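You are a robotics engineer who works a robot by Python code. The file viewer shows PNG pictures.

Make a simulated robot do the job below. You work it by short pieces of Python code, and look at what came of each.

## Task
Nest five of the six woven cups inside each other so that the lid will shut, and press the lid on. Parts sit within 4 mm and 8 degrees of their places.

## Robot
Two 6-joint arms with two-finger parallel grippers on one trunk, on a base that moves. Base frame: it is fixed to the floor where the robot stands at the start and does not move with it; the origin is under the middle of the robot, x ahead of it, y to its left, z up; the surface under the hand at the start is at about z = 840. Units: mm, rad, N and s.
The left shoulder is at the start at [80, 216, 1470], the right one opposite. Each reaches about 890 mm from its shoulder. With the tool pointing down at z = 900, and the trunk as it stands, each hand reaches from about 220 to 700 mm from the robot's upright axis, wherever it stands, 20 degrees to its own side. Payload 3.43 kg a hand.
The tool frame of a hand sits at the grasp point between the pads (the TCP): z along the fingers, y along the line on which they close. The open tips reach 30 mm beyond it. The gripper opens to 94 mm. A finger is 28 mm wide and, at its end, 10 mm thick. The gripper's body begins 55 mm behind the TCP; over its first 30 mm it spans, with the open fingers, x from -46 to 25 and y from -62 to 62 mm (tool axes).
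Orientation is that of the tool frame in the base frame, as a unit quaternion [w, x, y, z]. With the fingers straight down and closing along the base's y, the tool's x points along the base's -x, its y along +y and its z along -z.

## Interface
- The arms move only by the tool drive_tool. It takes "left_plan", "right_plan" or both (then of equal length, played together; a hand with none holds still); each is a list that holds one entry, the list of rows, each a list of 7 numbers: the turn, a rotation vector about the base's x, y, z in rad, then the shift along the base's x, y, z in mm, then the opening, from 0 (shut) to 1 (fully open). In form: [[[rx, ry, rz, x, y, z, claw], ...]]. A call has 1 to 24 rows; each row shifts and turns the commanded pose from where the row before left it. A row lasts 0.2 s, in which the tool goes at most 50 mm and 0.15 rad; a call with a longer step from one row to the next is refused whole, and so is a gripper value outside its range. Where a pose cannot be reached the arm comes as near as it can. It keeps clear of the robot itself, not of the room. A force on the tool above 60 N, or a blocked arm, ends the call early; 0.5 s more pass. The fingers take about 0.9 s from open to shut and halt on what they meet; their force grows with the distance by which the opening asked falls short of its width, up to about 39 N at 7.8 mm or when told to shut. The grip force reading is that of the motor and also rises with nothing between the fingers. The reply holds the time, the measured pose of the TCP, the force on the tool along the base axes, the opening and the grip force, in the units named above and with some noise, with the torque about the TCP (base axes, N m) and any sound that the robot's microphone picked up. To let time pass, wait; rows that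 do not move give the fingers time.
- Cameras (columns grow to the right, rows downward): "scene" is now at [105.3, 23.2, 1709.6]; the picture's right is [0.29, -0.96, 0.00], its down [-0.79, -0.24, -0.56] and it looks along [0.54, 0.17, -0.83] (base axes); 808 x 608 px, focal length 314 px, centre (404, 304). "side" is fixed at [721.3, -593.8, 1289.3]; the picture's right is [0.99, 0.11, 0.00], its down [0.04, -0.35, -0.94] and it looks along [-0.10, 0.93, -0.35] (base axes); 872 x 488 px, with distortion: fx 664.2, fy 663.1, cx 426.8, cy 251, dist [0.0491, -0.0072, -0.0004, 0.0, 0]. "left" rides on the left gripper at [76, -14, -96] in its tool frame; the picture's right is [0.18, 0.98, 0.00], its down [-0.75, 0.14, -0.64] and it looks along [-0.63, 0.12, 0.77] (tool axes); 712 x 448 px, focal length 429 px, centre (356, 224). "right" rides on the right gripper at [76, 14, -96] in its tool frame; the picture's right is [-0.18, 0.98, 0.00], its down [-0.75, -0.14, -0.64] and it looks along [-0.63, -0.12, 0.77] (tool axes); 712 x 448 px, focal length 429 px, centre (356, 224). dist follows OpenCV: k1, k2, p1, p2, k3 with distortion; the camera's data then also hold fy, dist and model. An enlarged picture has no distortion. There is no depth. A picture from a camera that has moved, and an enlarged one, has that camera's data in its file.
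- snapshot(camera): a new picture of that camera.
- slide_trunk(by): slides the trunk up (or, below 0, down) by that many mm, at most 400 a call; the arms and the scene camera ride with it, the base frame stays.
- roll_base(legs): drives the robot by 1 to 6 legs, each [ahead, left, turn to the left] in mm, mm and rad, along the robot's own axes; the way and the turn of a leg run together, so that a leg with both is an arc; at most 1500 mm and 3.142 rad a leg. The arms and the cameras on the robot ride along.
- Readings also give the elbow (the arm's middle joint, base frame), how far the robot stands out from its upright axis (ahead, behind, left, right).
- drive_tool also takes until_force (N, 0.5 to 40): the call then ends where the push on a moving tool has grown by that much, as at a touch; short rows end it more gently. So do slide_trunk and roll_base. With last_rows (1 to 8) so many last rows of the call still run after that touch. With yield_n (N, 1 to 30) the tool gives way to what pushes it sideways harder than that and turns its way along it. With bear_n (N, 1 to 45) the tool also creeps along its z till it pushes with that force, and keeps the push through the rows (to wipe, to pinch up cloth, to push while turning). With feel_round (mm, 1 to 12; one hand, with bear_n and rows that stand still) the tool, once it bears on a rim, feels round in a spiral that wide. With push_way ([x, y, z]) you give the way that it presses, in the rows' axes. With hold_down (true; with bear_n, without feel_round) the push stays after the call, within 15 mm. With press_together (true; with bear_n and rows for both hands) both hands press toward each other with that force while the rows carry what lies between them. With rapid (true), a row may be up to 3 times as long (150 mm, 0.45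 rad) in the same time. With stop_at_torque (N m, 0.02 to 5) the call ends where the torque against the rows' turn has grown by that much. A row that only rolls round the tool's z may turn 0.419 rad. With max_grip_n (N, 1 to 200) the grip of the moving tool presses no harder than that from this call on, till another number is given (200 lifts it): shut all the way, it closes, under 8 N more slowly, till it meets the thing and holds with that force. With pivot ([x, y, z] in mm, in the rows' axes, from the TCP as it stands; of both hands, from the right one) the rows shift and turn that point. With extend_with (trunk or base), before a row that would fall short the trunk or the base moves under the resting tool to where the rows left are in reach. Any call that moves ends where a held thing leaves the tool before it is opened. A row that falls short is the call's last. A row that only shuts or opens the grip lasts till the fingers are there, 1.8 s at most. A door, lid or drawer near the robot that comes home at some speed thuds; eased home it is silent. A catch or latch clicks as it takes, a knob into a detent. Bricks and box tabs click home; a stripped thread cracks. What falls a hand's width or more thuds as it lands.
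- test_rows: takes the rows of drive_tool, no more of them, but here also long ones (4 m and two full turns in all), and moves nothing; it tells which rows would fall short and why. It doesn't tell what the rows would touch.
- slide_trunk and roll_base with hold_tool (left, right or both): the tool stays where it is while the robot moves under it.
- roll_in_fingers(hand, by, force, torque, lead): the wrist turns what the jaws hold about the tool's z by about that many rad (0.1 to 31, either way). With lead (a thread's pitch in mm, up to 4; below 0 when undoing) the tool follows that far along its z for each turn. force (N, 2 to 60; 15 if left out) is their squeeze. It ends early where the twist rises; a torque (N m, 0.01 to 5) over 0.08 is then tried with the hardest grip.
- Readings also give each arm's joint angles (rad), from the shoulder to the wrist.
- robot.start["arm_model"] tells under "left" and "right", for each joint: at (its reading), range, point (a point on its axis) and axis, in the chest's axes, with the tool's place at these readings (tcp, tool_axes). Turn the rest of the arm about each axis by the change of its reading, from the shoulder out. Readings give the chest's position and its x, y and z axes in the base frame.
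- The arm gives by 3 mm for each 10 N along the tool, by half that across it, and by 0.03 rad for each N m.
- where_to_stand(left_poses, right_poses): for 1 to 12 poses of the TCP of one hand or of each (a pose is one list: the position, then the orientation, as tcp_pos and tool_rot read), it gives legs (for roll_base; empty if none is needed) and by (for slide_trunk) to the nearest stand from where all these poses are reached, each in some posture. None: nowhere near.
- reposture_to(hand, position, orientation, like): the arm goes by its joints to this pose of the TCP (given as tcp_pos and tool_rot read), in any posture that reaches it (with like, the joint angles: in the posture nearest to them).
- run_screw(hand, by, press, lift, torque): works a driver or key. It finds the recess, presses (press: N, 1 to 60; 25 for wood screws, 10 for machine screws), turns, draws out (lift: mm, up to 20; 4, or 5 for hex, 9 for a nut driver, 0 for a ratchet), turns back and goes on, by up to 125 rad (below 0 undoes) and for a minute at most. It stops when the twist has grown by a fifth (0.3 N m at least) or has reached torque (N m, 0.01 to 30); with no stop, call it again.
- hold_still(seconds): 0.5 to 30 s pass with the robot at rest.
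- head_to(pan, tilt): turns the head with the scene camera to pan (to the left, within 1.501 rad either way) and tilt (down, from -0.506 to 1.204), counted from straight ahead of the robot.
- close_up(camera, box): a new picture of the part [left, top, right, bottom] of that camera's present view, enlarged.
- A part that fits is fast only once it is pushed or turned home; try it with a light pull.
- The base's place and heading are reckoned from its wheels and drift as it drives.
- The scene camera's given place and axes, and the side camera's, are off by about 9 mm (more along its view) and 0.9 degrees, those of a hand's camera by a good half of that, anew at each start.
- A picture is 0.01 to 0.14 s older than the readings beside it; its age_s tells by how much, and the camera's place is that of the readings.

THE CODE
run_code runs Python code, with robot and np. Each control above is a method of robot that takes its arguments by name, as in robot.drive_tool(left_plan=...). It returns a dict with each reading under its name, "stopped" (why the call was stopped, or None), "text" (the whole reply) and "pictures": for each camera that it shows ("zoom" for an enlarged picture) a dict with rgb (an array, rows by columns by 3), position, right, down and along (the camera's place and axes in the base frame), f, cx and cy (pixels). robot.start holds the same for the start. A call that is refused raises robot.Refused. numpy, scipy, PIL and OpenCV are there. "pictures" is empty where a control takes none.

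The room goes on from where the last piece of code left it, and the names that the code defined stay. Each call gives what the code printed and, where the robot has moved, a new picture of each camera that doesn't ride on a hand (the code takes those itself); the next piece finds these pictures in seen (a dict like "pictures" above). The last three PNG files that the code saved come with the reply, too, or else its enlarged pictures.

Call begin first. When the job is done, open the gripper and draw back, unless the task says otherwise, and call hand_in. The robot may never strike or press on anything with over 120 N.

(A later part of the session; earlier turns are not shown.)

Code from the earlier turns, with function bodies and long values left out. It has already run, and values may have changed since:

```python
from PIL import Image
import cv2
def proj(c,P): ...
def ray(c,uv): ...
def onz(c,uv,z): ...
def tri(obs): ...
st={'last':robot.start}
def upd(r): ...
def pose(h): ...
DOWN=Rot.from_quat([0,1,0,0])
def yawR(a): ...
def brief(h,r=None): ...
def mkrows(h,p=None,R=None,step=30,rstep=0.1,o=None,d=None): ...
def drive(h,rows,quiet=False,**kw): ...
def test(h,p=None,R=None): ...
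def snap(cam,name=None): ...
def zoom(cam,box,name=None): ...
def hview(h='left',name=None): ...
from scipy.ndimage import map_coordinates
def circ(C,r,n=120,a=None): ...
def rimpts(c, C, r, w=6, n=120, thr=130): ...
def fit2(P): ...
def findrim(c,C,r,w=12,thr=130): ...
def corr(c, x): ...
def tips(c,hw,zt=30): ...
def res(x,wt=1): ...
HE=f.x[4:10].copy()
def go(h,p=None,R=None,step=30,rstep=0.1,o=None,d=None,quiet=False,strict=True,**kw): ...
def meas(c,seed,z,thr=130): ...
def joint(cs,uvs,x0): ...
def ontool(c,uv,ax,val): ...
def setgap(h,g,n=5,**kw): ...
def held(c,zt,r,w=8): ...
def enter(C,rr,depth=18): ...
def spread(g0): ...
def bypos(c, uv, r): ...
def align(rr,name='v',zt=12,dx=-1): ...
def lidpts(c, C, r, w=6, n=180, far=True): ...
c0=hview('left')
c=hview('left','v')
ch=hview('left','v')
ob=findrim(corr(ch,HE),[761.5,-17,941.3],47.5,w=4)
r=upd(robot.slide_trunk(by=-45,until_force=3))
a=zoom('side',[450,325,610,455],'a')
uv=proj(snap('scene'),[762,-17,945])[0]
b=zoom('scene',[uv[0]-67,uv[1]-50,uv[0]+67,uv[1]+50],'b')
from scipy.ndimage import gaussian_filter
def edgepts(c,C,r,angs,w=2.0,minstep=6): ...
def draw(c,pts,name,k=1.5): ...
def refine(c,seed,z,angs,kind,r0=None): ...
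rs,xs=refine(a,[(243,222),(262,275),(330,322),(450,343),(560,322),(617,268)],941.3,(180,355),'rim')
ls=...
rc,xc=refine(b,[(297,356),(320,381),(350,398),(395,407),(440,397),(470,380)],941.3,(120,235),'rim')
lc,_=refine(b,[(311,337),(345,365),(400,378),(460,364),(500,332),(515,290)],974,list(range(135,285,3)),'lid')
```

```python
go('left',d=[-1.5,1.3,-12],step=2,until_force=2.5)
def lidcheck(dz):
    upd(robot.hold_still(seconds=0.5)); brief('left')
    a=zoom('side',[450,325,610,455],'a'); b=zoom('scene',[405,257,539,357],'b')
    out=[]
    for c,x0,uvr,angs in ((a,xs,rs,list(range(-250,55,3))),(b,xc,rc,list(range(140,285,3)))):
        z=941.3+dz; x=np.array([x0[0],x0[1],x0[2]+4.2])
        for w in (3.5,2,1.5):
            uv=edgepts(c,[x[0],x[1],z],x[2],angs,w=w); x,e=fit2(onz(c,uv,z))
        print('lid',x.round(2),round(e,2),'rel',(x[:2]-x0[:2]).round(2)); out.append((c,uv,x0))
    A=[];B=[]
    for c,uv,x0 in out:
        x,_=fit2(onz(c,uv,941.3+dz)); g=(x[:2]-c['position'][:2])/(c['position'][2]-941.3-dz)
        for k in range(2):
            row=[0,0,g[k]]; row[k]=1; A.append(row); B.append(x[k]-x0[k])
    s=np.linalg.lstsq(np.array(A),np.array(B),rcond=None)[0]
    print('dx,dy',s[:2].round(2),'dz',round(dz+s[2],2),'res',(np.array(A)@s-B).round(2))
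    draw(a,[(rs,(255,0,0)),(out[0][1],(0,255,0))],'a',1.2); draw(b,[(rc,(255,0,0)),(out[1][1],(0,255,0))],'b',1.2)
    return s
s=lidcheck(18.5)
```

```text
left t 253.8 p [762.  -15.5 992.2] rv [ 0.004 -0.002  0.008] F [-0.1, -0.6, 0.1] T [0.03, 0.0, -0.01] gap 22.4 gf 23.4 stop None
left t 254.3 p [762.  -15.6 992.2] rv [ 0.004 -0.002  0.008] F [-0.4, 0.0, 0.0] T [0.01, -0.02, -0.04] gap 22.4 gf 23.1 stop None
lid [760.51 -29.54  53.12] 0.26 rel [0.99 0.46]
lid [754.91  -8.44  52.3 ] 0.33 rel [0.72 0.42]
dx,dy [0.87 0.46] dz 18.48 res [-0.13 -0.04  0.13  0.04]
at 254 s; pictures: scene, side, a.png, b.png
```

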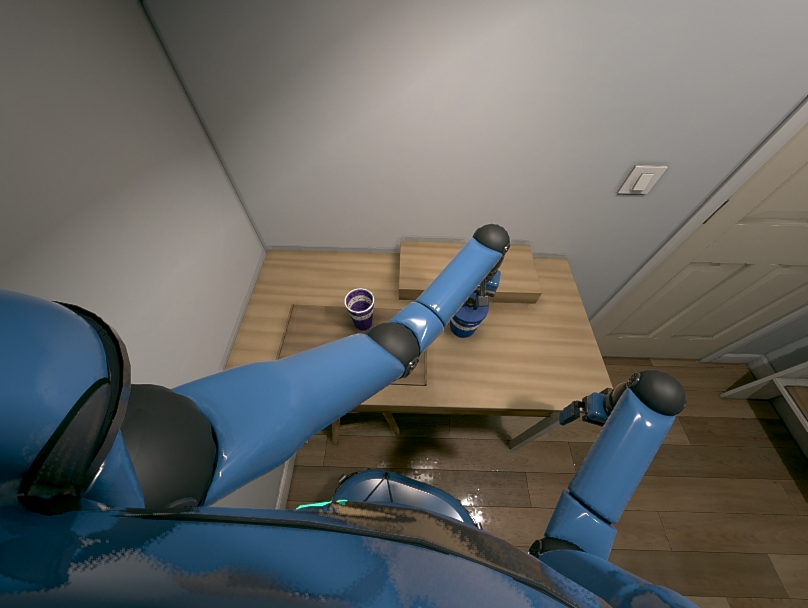

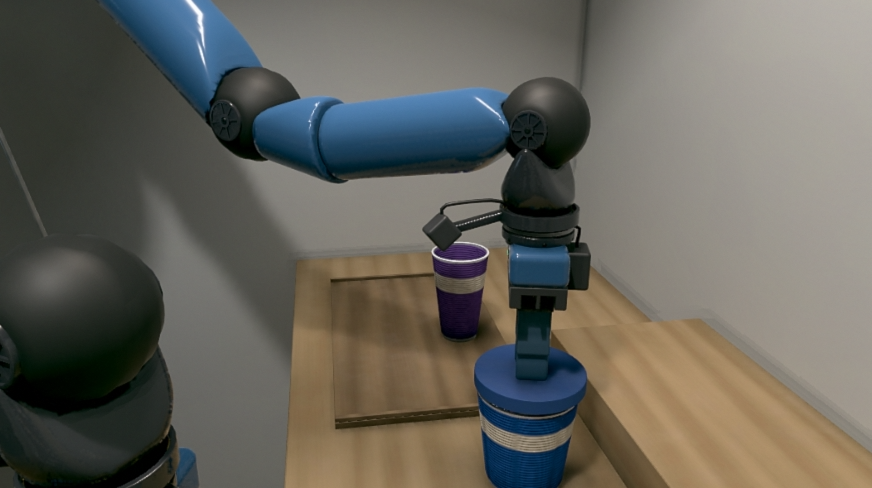

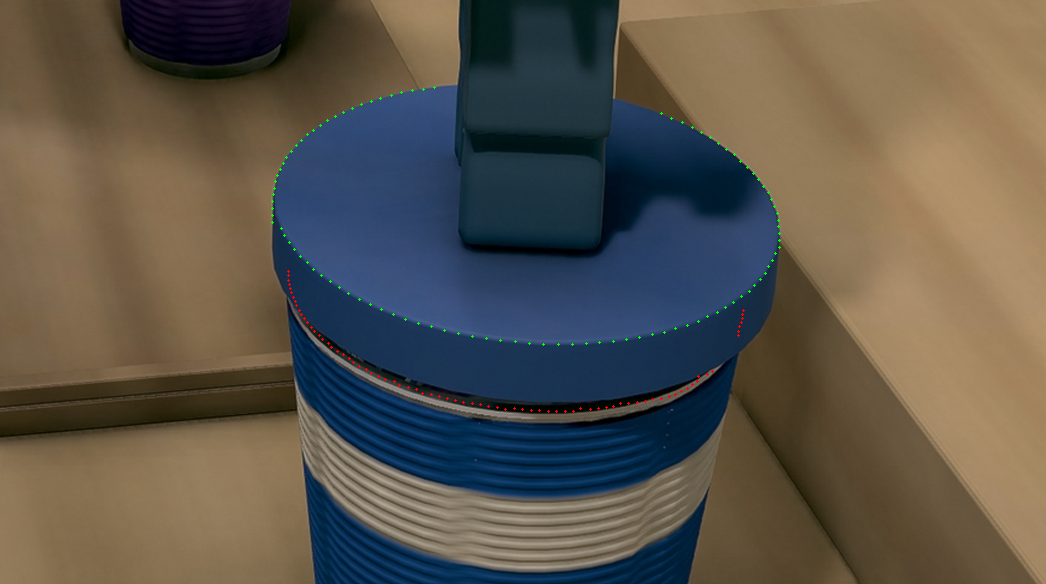

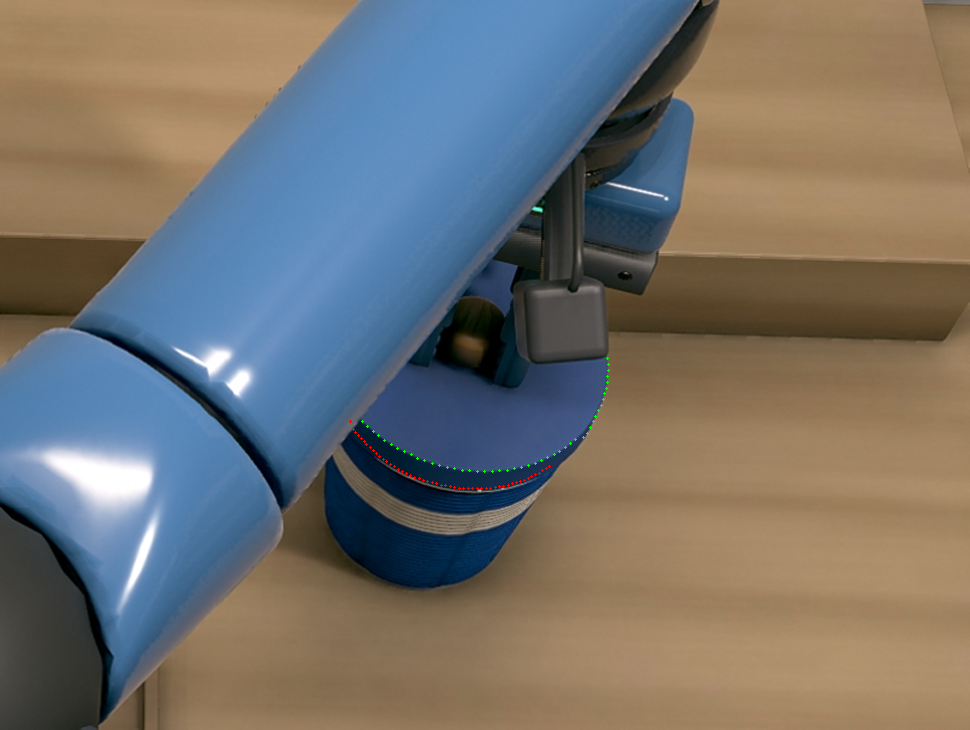

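```python
go('left',d=[-0.8,-0.4,-1.5],step=1,until_force=3)
r=go('left',d=[0,0,-18],step=0.75,until_force=4)
print(r['text'])
s=lidcheck(pose('left')[0][2]-992.2+18.5); print(st['last']['left_mean force'])
```

```text
left t 255.2 p [761.6 -15.7 992.5] rv [ 0.004 -0.002  0.008] F [0.2, -0.5, -1.3] T [0.02, -0.02, -0.02] gap 22.4 gf 23.1 stop None
left t 260.1 p [762.1 -15.3 977.3] rv [0.    0.    0.004] F [-0.1, 0.5, 1.2] T [-0.05, 0.04, 0.02] gap 22.4 gf 23.6 stop stopped in row 22 (left hand): the force on the tool changed by as much as was asked; the commanded pose now lies on the row's line, as far along as the tool got
t: 260.1
left_tcp_pos: [762.1, -15.3, 977.3]
left_tool_rot: [0.0, -0.002, 1.0, 0.0]
left_wrist_force: [-0.1, 0.5, 1.2]
left_ft_torque: [-0.05, 0.04, 0.02]
left_finger_gap: 22.4
left_grip_force: 23.6
left_joint angles: [-0.403, 0.724, 0.0, 0.969, -0.002, -1.693, 0.41]
left_elbow: [467.6, 110.2, 1181.5]
right_tcp_pos: [538.0, -330.6, 954.7]
right_tool_rot: [0.0, 0.002, 1.0, 0.0]
right_wrist_force: [-0.3, -0.8, 0.5]
right_ft_torque: [-0.02, 0.01, -0.01]
right_finger_gap: 93.8
right_grip_force: 0.0
right_joint angles: [0.347, -0.012, 0.0, 1.998, 0.0, -1.986, -0.347]
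right_elbow: [252.4, -229.1, 1062.2]
left joints allow a turn about the tool's z of: [3.316, -2.443]
trunk travel left (down, up): [-759.0, 81.0]
robot x, y, heading: [141.3, 0.8, -0.004]
stands out: [671.0, 359.0, 307.0, 393.0]
chest position: [141.5, -0.3, 1427.5]
chest axes: [[1.0, -0.0015, -0.0002], [0.0015, 1.0, 0.0001], [0.0002, -0.0001, 1.0]]
head pan, tilt: [0.298, 0.974]
stopped in row 22 (left hand): the force on the tool changed by as much as was asked; the commanded pose now lies on the row's line, as far along as the tool got
left t 260.6 p [762.  -15.2 977.3] rv [ 0.    -0.002  0.004] F [-0.2, 0.4, 0.8] T [-0.04, 0.02, -0.04] gap 22.4 gf 23.1 stop None
lid [759.14 -29.94  53.01] 0.22 rel [-0.38  0.05]
lid [753.44  -8.31  52.43] 0.36 rel [-0.76  0.55]
dx,dy [-0.43  0.57] dz 3.27 res [-0.09 -0.03  0.09  0.03]
[-0.21, 0.01, 1.06]
at 261 s; pictures: scene, side, a.png, b.png
```

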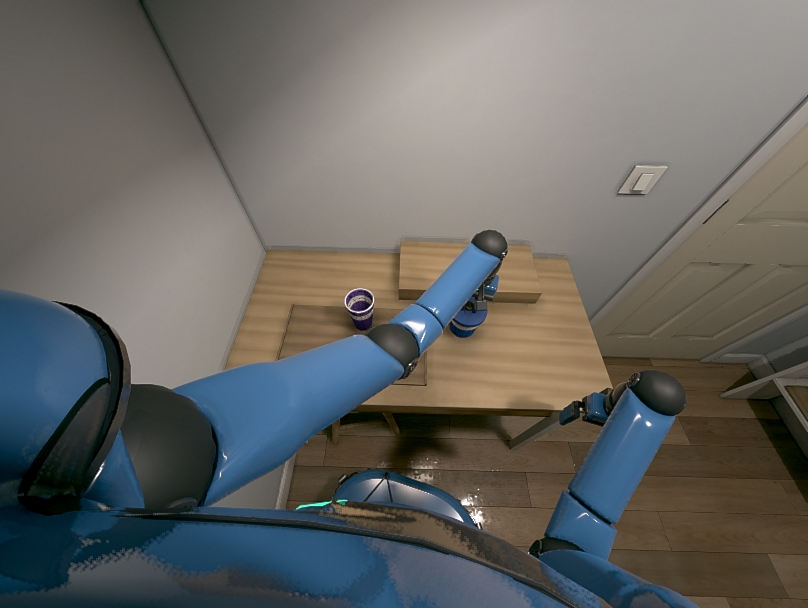

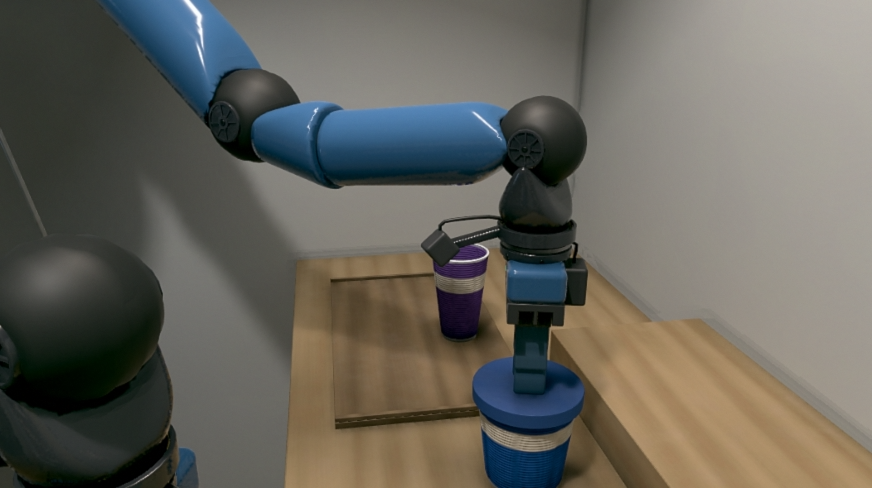

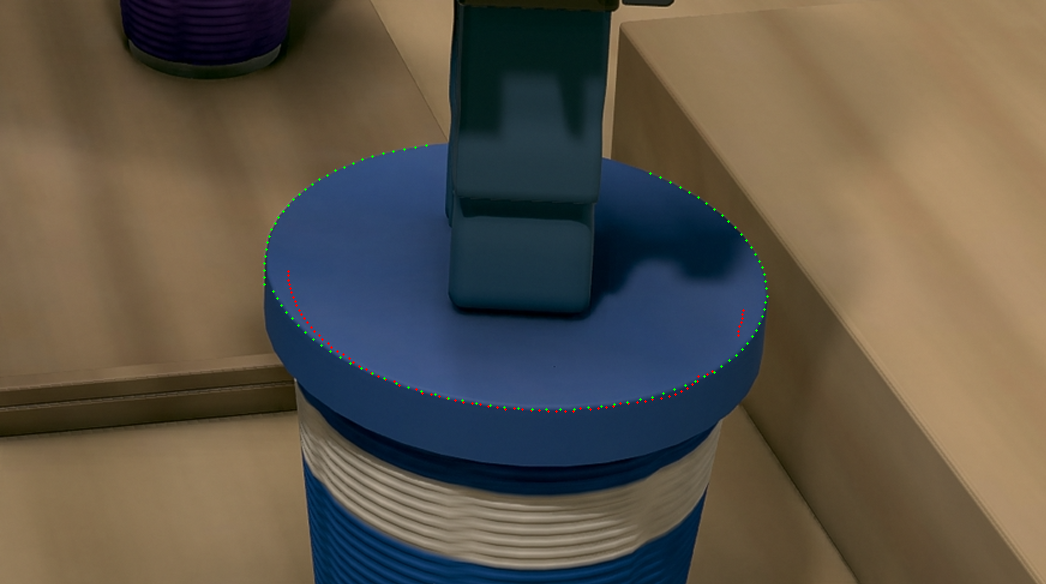

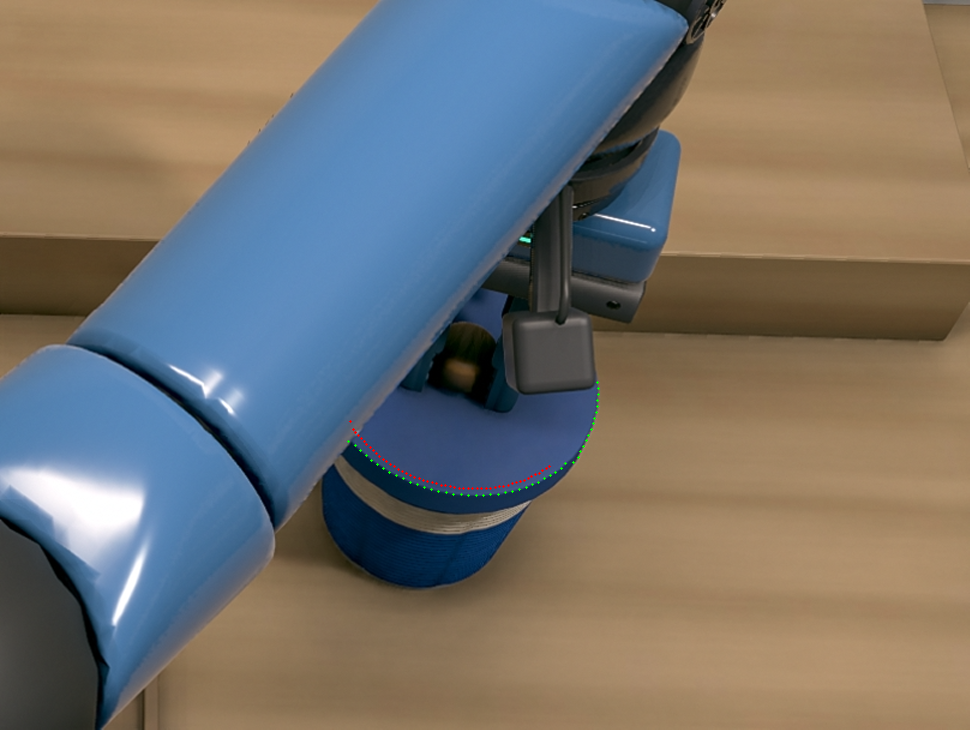

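```python
for F in (12,25):
    r=drive('left',[[0,0,0,0,0,0,0.0]]*12,bear_n=F)
    t=r['text'].split('\n'); print([l for l in t if not l.startswith(('right','chest','head','stands','robot','trunk','left_joint','left_elbow','left joints'))])
s=lidcheck(3.0); print(st['last']['left_mean force'])
```

```text
left t 263.1 p [762.  -15.2 977.1] rv [ 0.    -0.004  0.004] F [-1.2, 1.6, 12.1] T [-0.06, 0.08, -0.02] gap 22.4 gf 23.3 stop None
['t: 263.1', 'left_tcp_pos: [762.0, -15.2, 977.1]', 'left_tool_rot: [0.002, -0.002, 1.0, 0.0]', 'left_wrist_force: [-1.2, 1.6, 12.1]', 'left_mean force: [-1.7, 1.12, 11.0]', 'left_ft_torque: [-0.06, 0.08, -0.02]', 'left_finger_gap: 22.4', 'left_grip_force: 23.3', 'heard: snap']
left t 265.7 p [762.  -15.1 977. ] rv [ 0.    -0.01   0.008] F [-2.6, 1.0, 25.5] T [-0.01, 0.13, 0.0] gap 22.4 gf 23.2 stop None
['t: 265.7', 'left_tcp_pos: [762.0, -15.1, 977.0]', 'left_tool_rot: [0.005, -0.004, 1.0, 0.0]', 'left_wrist_force: [-2.6, 1.0, 25.5]', 'left_mean force: [-2.9, 1.47, 23.53]', 'left_ft_torque: [-0.01, 0.13, 0.0]', 'left_finger_gap: 22.4', 'left_grip_force: 23.2']
left t 266.2 p [762.  -15.1 977. ] rv [-0.002 -0.01   0.008] F [-3.3, 1.0, 25.6] T [-0.02, 0.13, 0.0] gap 22.4 gf 23.3 stop None
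lid [759.42 -29.26  52.91] 0.25 rel [-0.11  0.74]
lid [753.99  -8.12  52.59] 0.36 rel [-0.2   0.73]
dx,dy [-0.15  0.75] dz 2.99 res [-0.04 -0.01  0.04  0.01]
[-2.99, 2.04, 25.69]
at 266 s; pictures: scene, side, a.png, b.png
```

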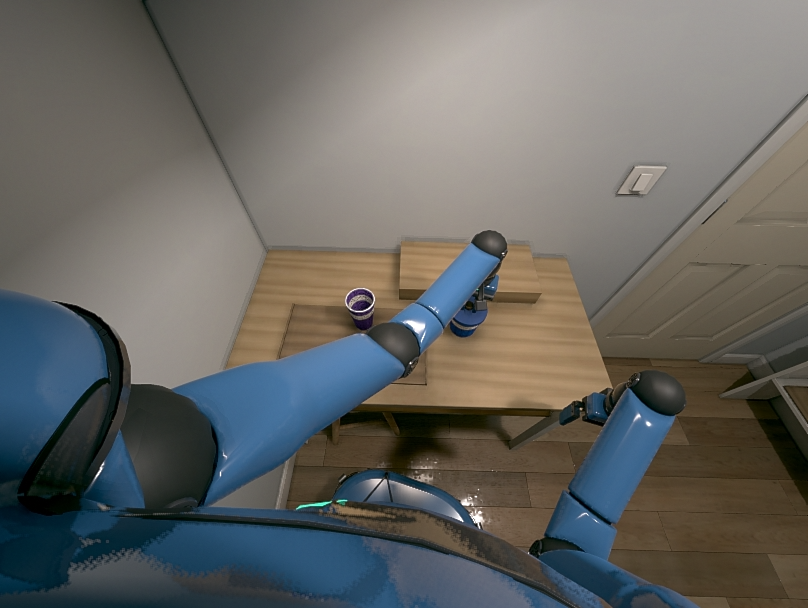

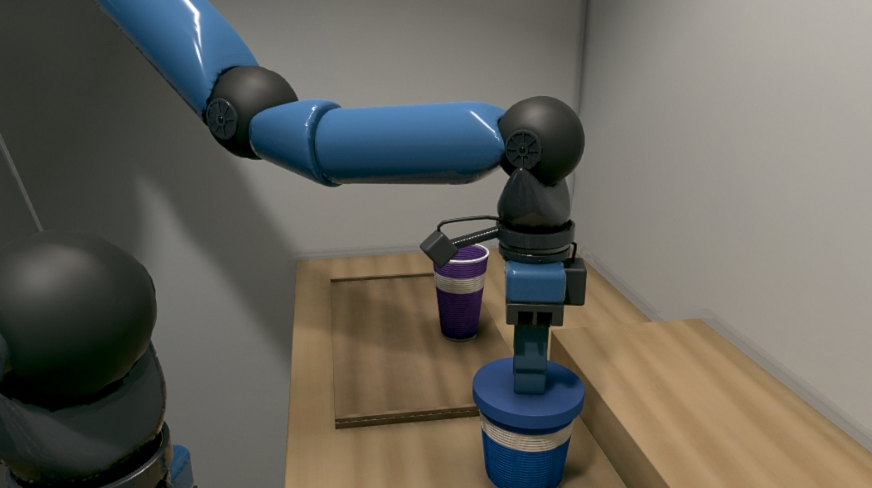

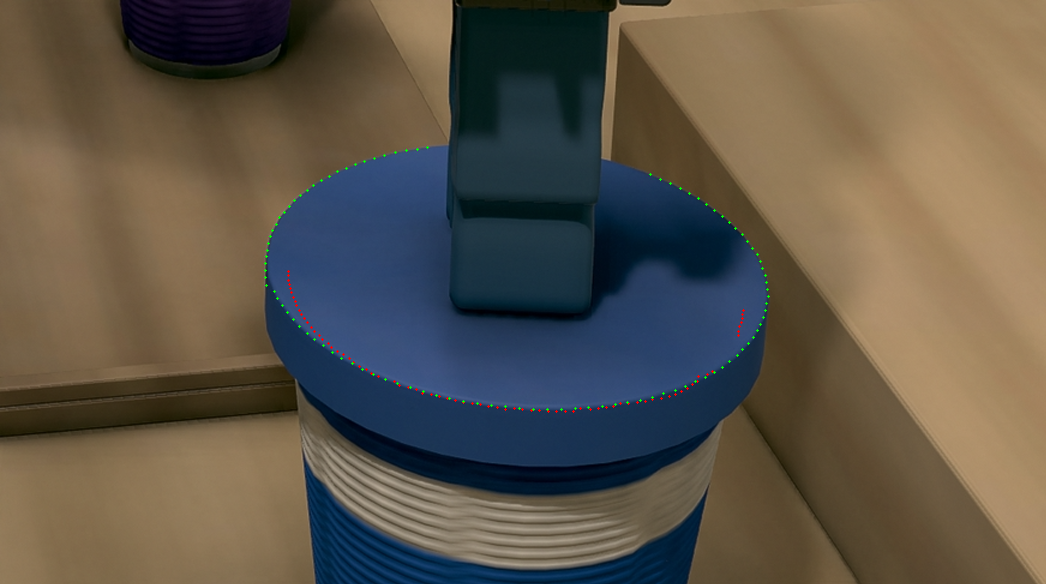

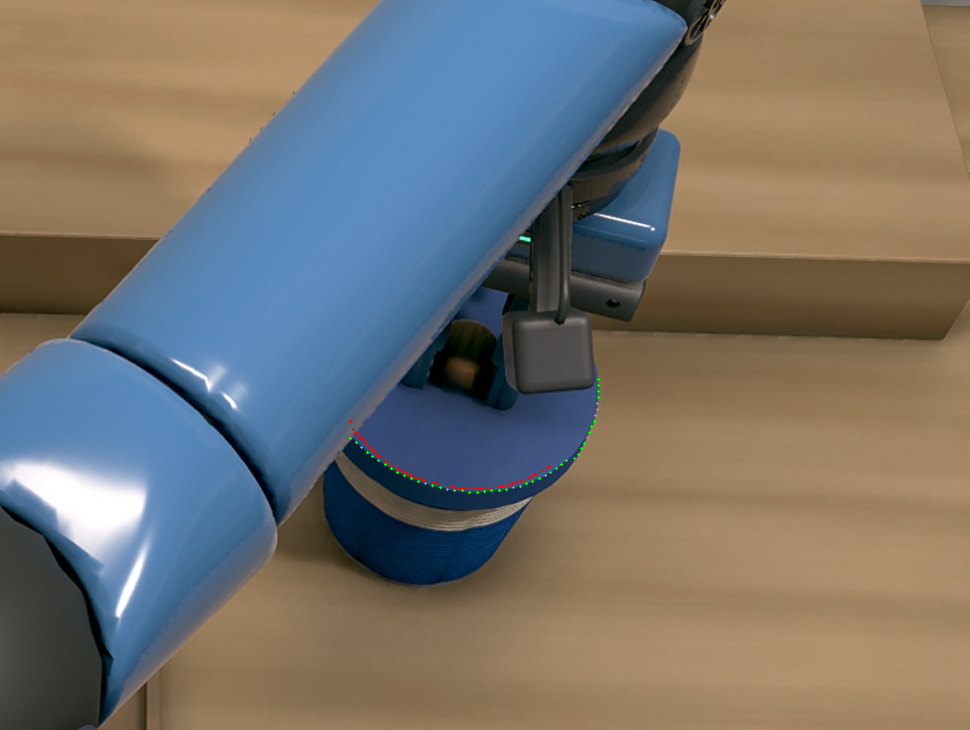

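```python
def mean_f():
    r=upd(robot.hold_still(seconds=0.5)); return r['left_mean force']
for i in range(5):
    F=mean_f(); print(F)
    if F[2]<3.5: break
    dz=min(4.0,0.3*(F[2]-2))
    r=drive('left',[[0,0,0,0,0,dz/2,0.0]]*2)
r=setgap('left',45,n=6); print([l for l in r['text'].split('\n') if 'heard' in l])
r=go('left',d=[0,0,45],step=6); print([l for l in r['text'].split('\n') if 'heard' in l])
c=hview('left','v')
```

```text
[-3.0, 1.96, 25.8]
left t 267.4 p [762.  -15.2 977. ] rv [-0.002 -0.008  0.008] F [0.0, 1.6, 18.0] T [-0.04, 0.03, -0.03] gap 22.4 gf 23.2 stop None
[-2.35, 2.05, 18.64]
left t 268.4 p [762.2 -15.2 977. ] rv [-0.002 -0.006  0.006] F [-1.8, 0.3, 10.5] T [-0.03, 0.01, -0.01] gap 22.4 gf 23.5 stop None
[-1.95, -0.06, 10.97]
left t 269.6 p [762.4 -15.4 977.1] rv [ 0.002 -0.002  0.008] F [-2.5, 0.4, 6.0] T [-0.05, 0.03, 0.0] gap 22.4 gf 23.4 stop None
[-1.76, 0.66, 6.06]
left t 270.7 p [762.3 -15.5 977.2] rv [ 0.    -0.004  0.004] F [-0.9, 0.2, 5.0] T [-0.06, 0.02, -0.02] gap 22.4 gf 23.0 stop None
[-1.15, 0.81, 4.59]
left t 271.7 p [762.3 -15.4 977.2] rv [-0.002 -0.004  0.004] F [-0.2, -1.2, 2.4] T [-0.07, -0.01, -0.01] gap 22.4 gf 23.1 stop None
left t 273.5 p [761.9 -15.3 977.3] rv [-0.002  0.002  0.006] F [0.0, -0.6, 2.7] T [-0.01, -0.03, -0.02] gap 45.3 gf 0.0 stop None
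[]
left t 275.6 p [ 762.2  -15.6 1020.9] rv [-0.002  0.004  0.006] F [-0.6, -0.1, 1.0] T [-0.02, -0.04, -0.04] gap 45.3 gf 0.0 stop None
[]
at 276 s; pictures: scene, side, v.png
```

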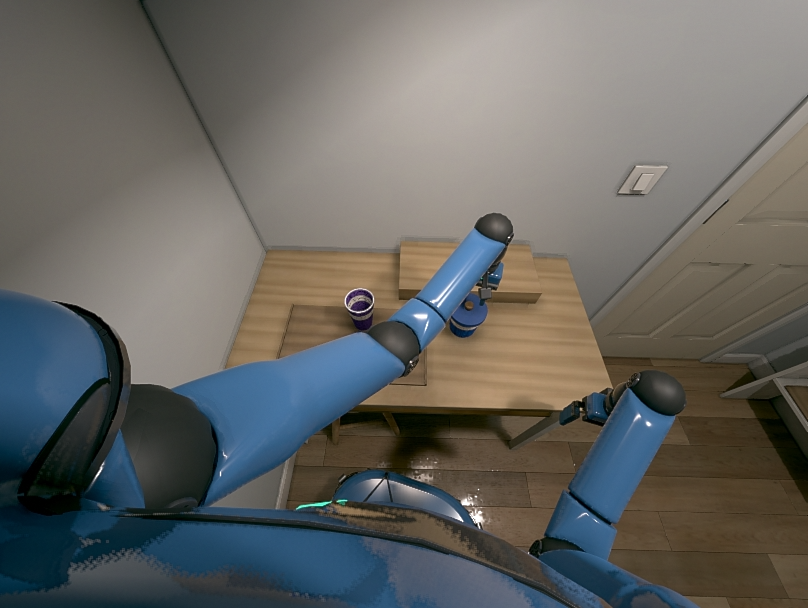

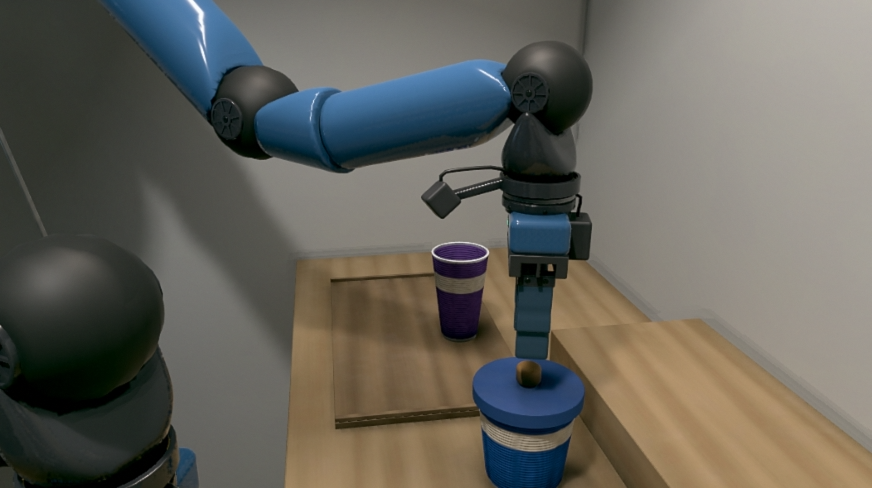

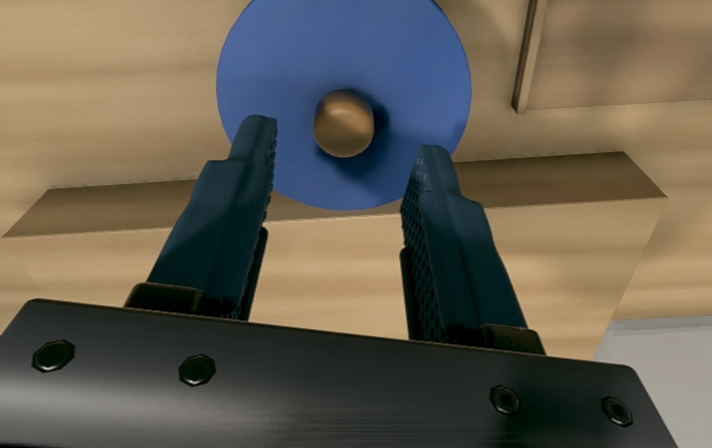

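```python
r=upd(robot.slide_trunk(by=45)); brief('left')
go('left',[630,60,1020],DOWN,o=1.0)
go('left',[545,220,988],DOWN)
go('left',[440,440,988],DOWN)
r=upd(robot.hold_still(seconds=2))
a=zoom('side',[450,325,610,455])
z=941.3+3; x=np.array([xs[0],xs[1],53])
for w in (3,1.5):
    uv=edgepts(a,[x[0],x[1],z],x[2],[t for t in range(-250,110,3) if not -290<t-360<-250],w=w); x,e=fit2(onz(a,uv,z))
print('lid rel. rim',(x[:2]-xs[:2]).round(2),x[2].round(2),round(e,2))
f1=zoom('side',[320,220,620,488],'a'); f2=zoom('scene',[270,265,520,400],'b')
print('purple now',tri([(f2,proj(f2,[679,270,974])[0])]+[(f1,proj(f1,[679,270,974])[0])])[0].round(0) if False else '')
s0=robot.start['pictures']['side']['rgb']; s1=snap('side')['rgb']
Image.fromarray(cv2.resize(np.hstack([s0[225:350,410:510],s1[225:350,410:510]]),None,fx=4,fy=4,interpolation=cv2.INTER_CUBIC)).save('purple.png')
```

```text
left t 277.2 p [ 761.8  -16.2 1065.7] rv [-0.002  0.006  0.006] F [-0.3, -0.4, 0.5] T [-0.03, 0.0, 0.0] gap 45.3 gf 0.0 stop None
left t 279.0 p [ 628.1   61.4 1018.8] rv [ 0.004 -0.002  0.   ] F [-0.3, 0.2, -0.1] T [0.0, -0.01, 0.01] gap 93.7 gf 0.1 stop None
left t 280.8 p [545.9 219.9 988.7] rv [ 0.    -0.006 -0.002] F [0.8, -0.2, -0.9] T [-0.01, -0.06, 0.02] gap 93.7 gf 0.1 stop None
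left t 283.2 p [439.8 441.5 988.8] rv [0.002 0.002 0.   ] F [0.2, 0.3, 0.6] T [0.0, 0.0, 0.03] gap 93.7 gf 0.1 stop None
lid rel. rim [-0.1   1.19] 52.94 0.27
purple now
at 285 s; pictures: scene, side, a.png, b.png, purple.png
```

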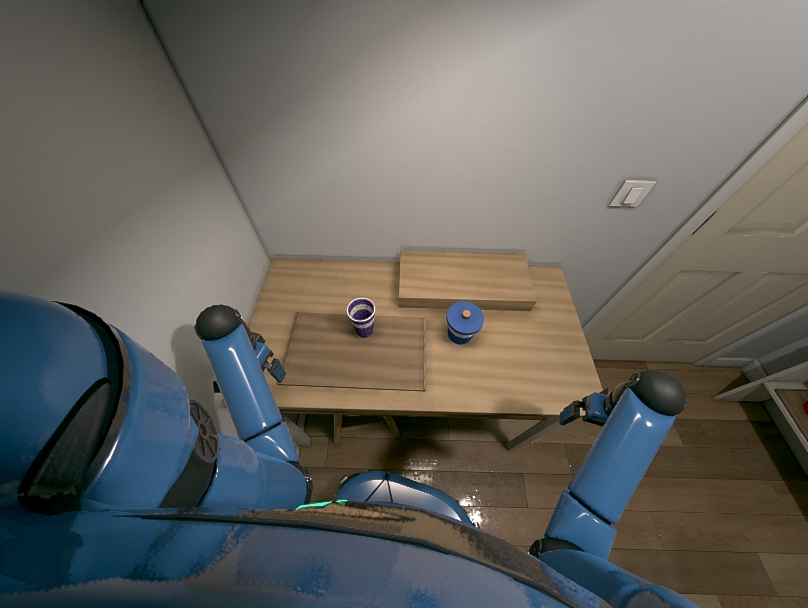

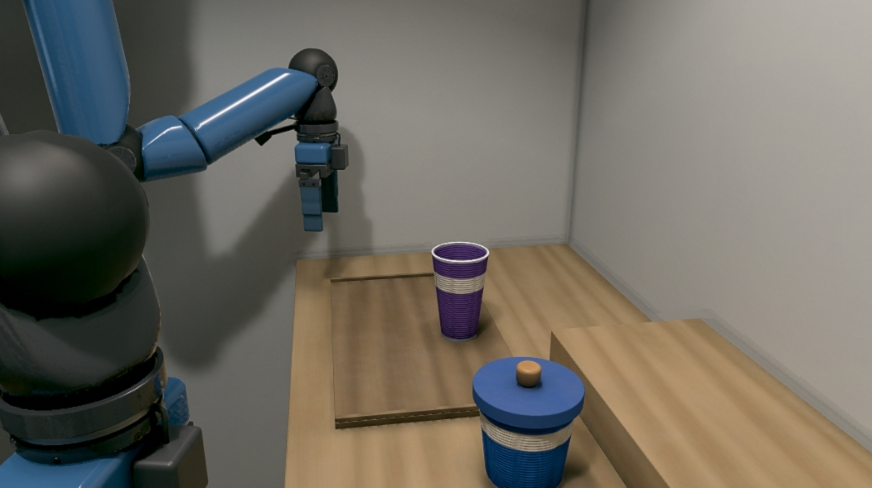

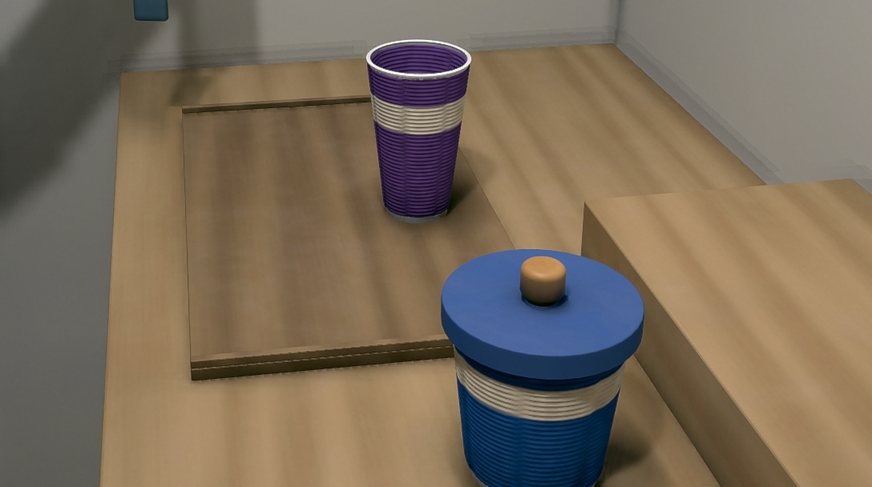

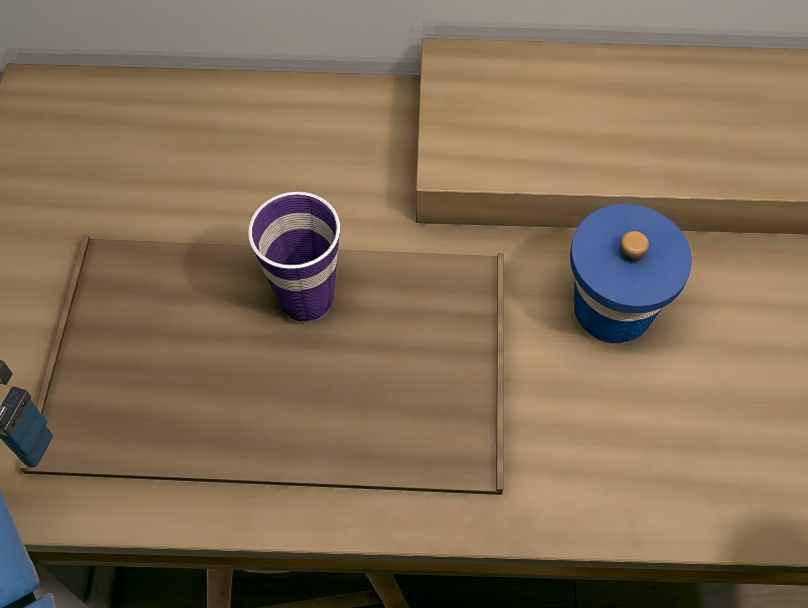

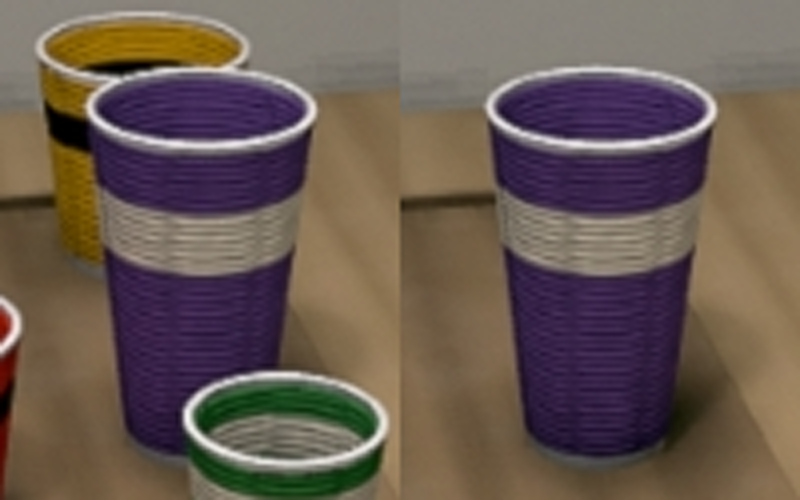

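Request:
hand_in()

```text
Handed in.
```

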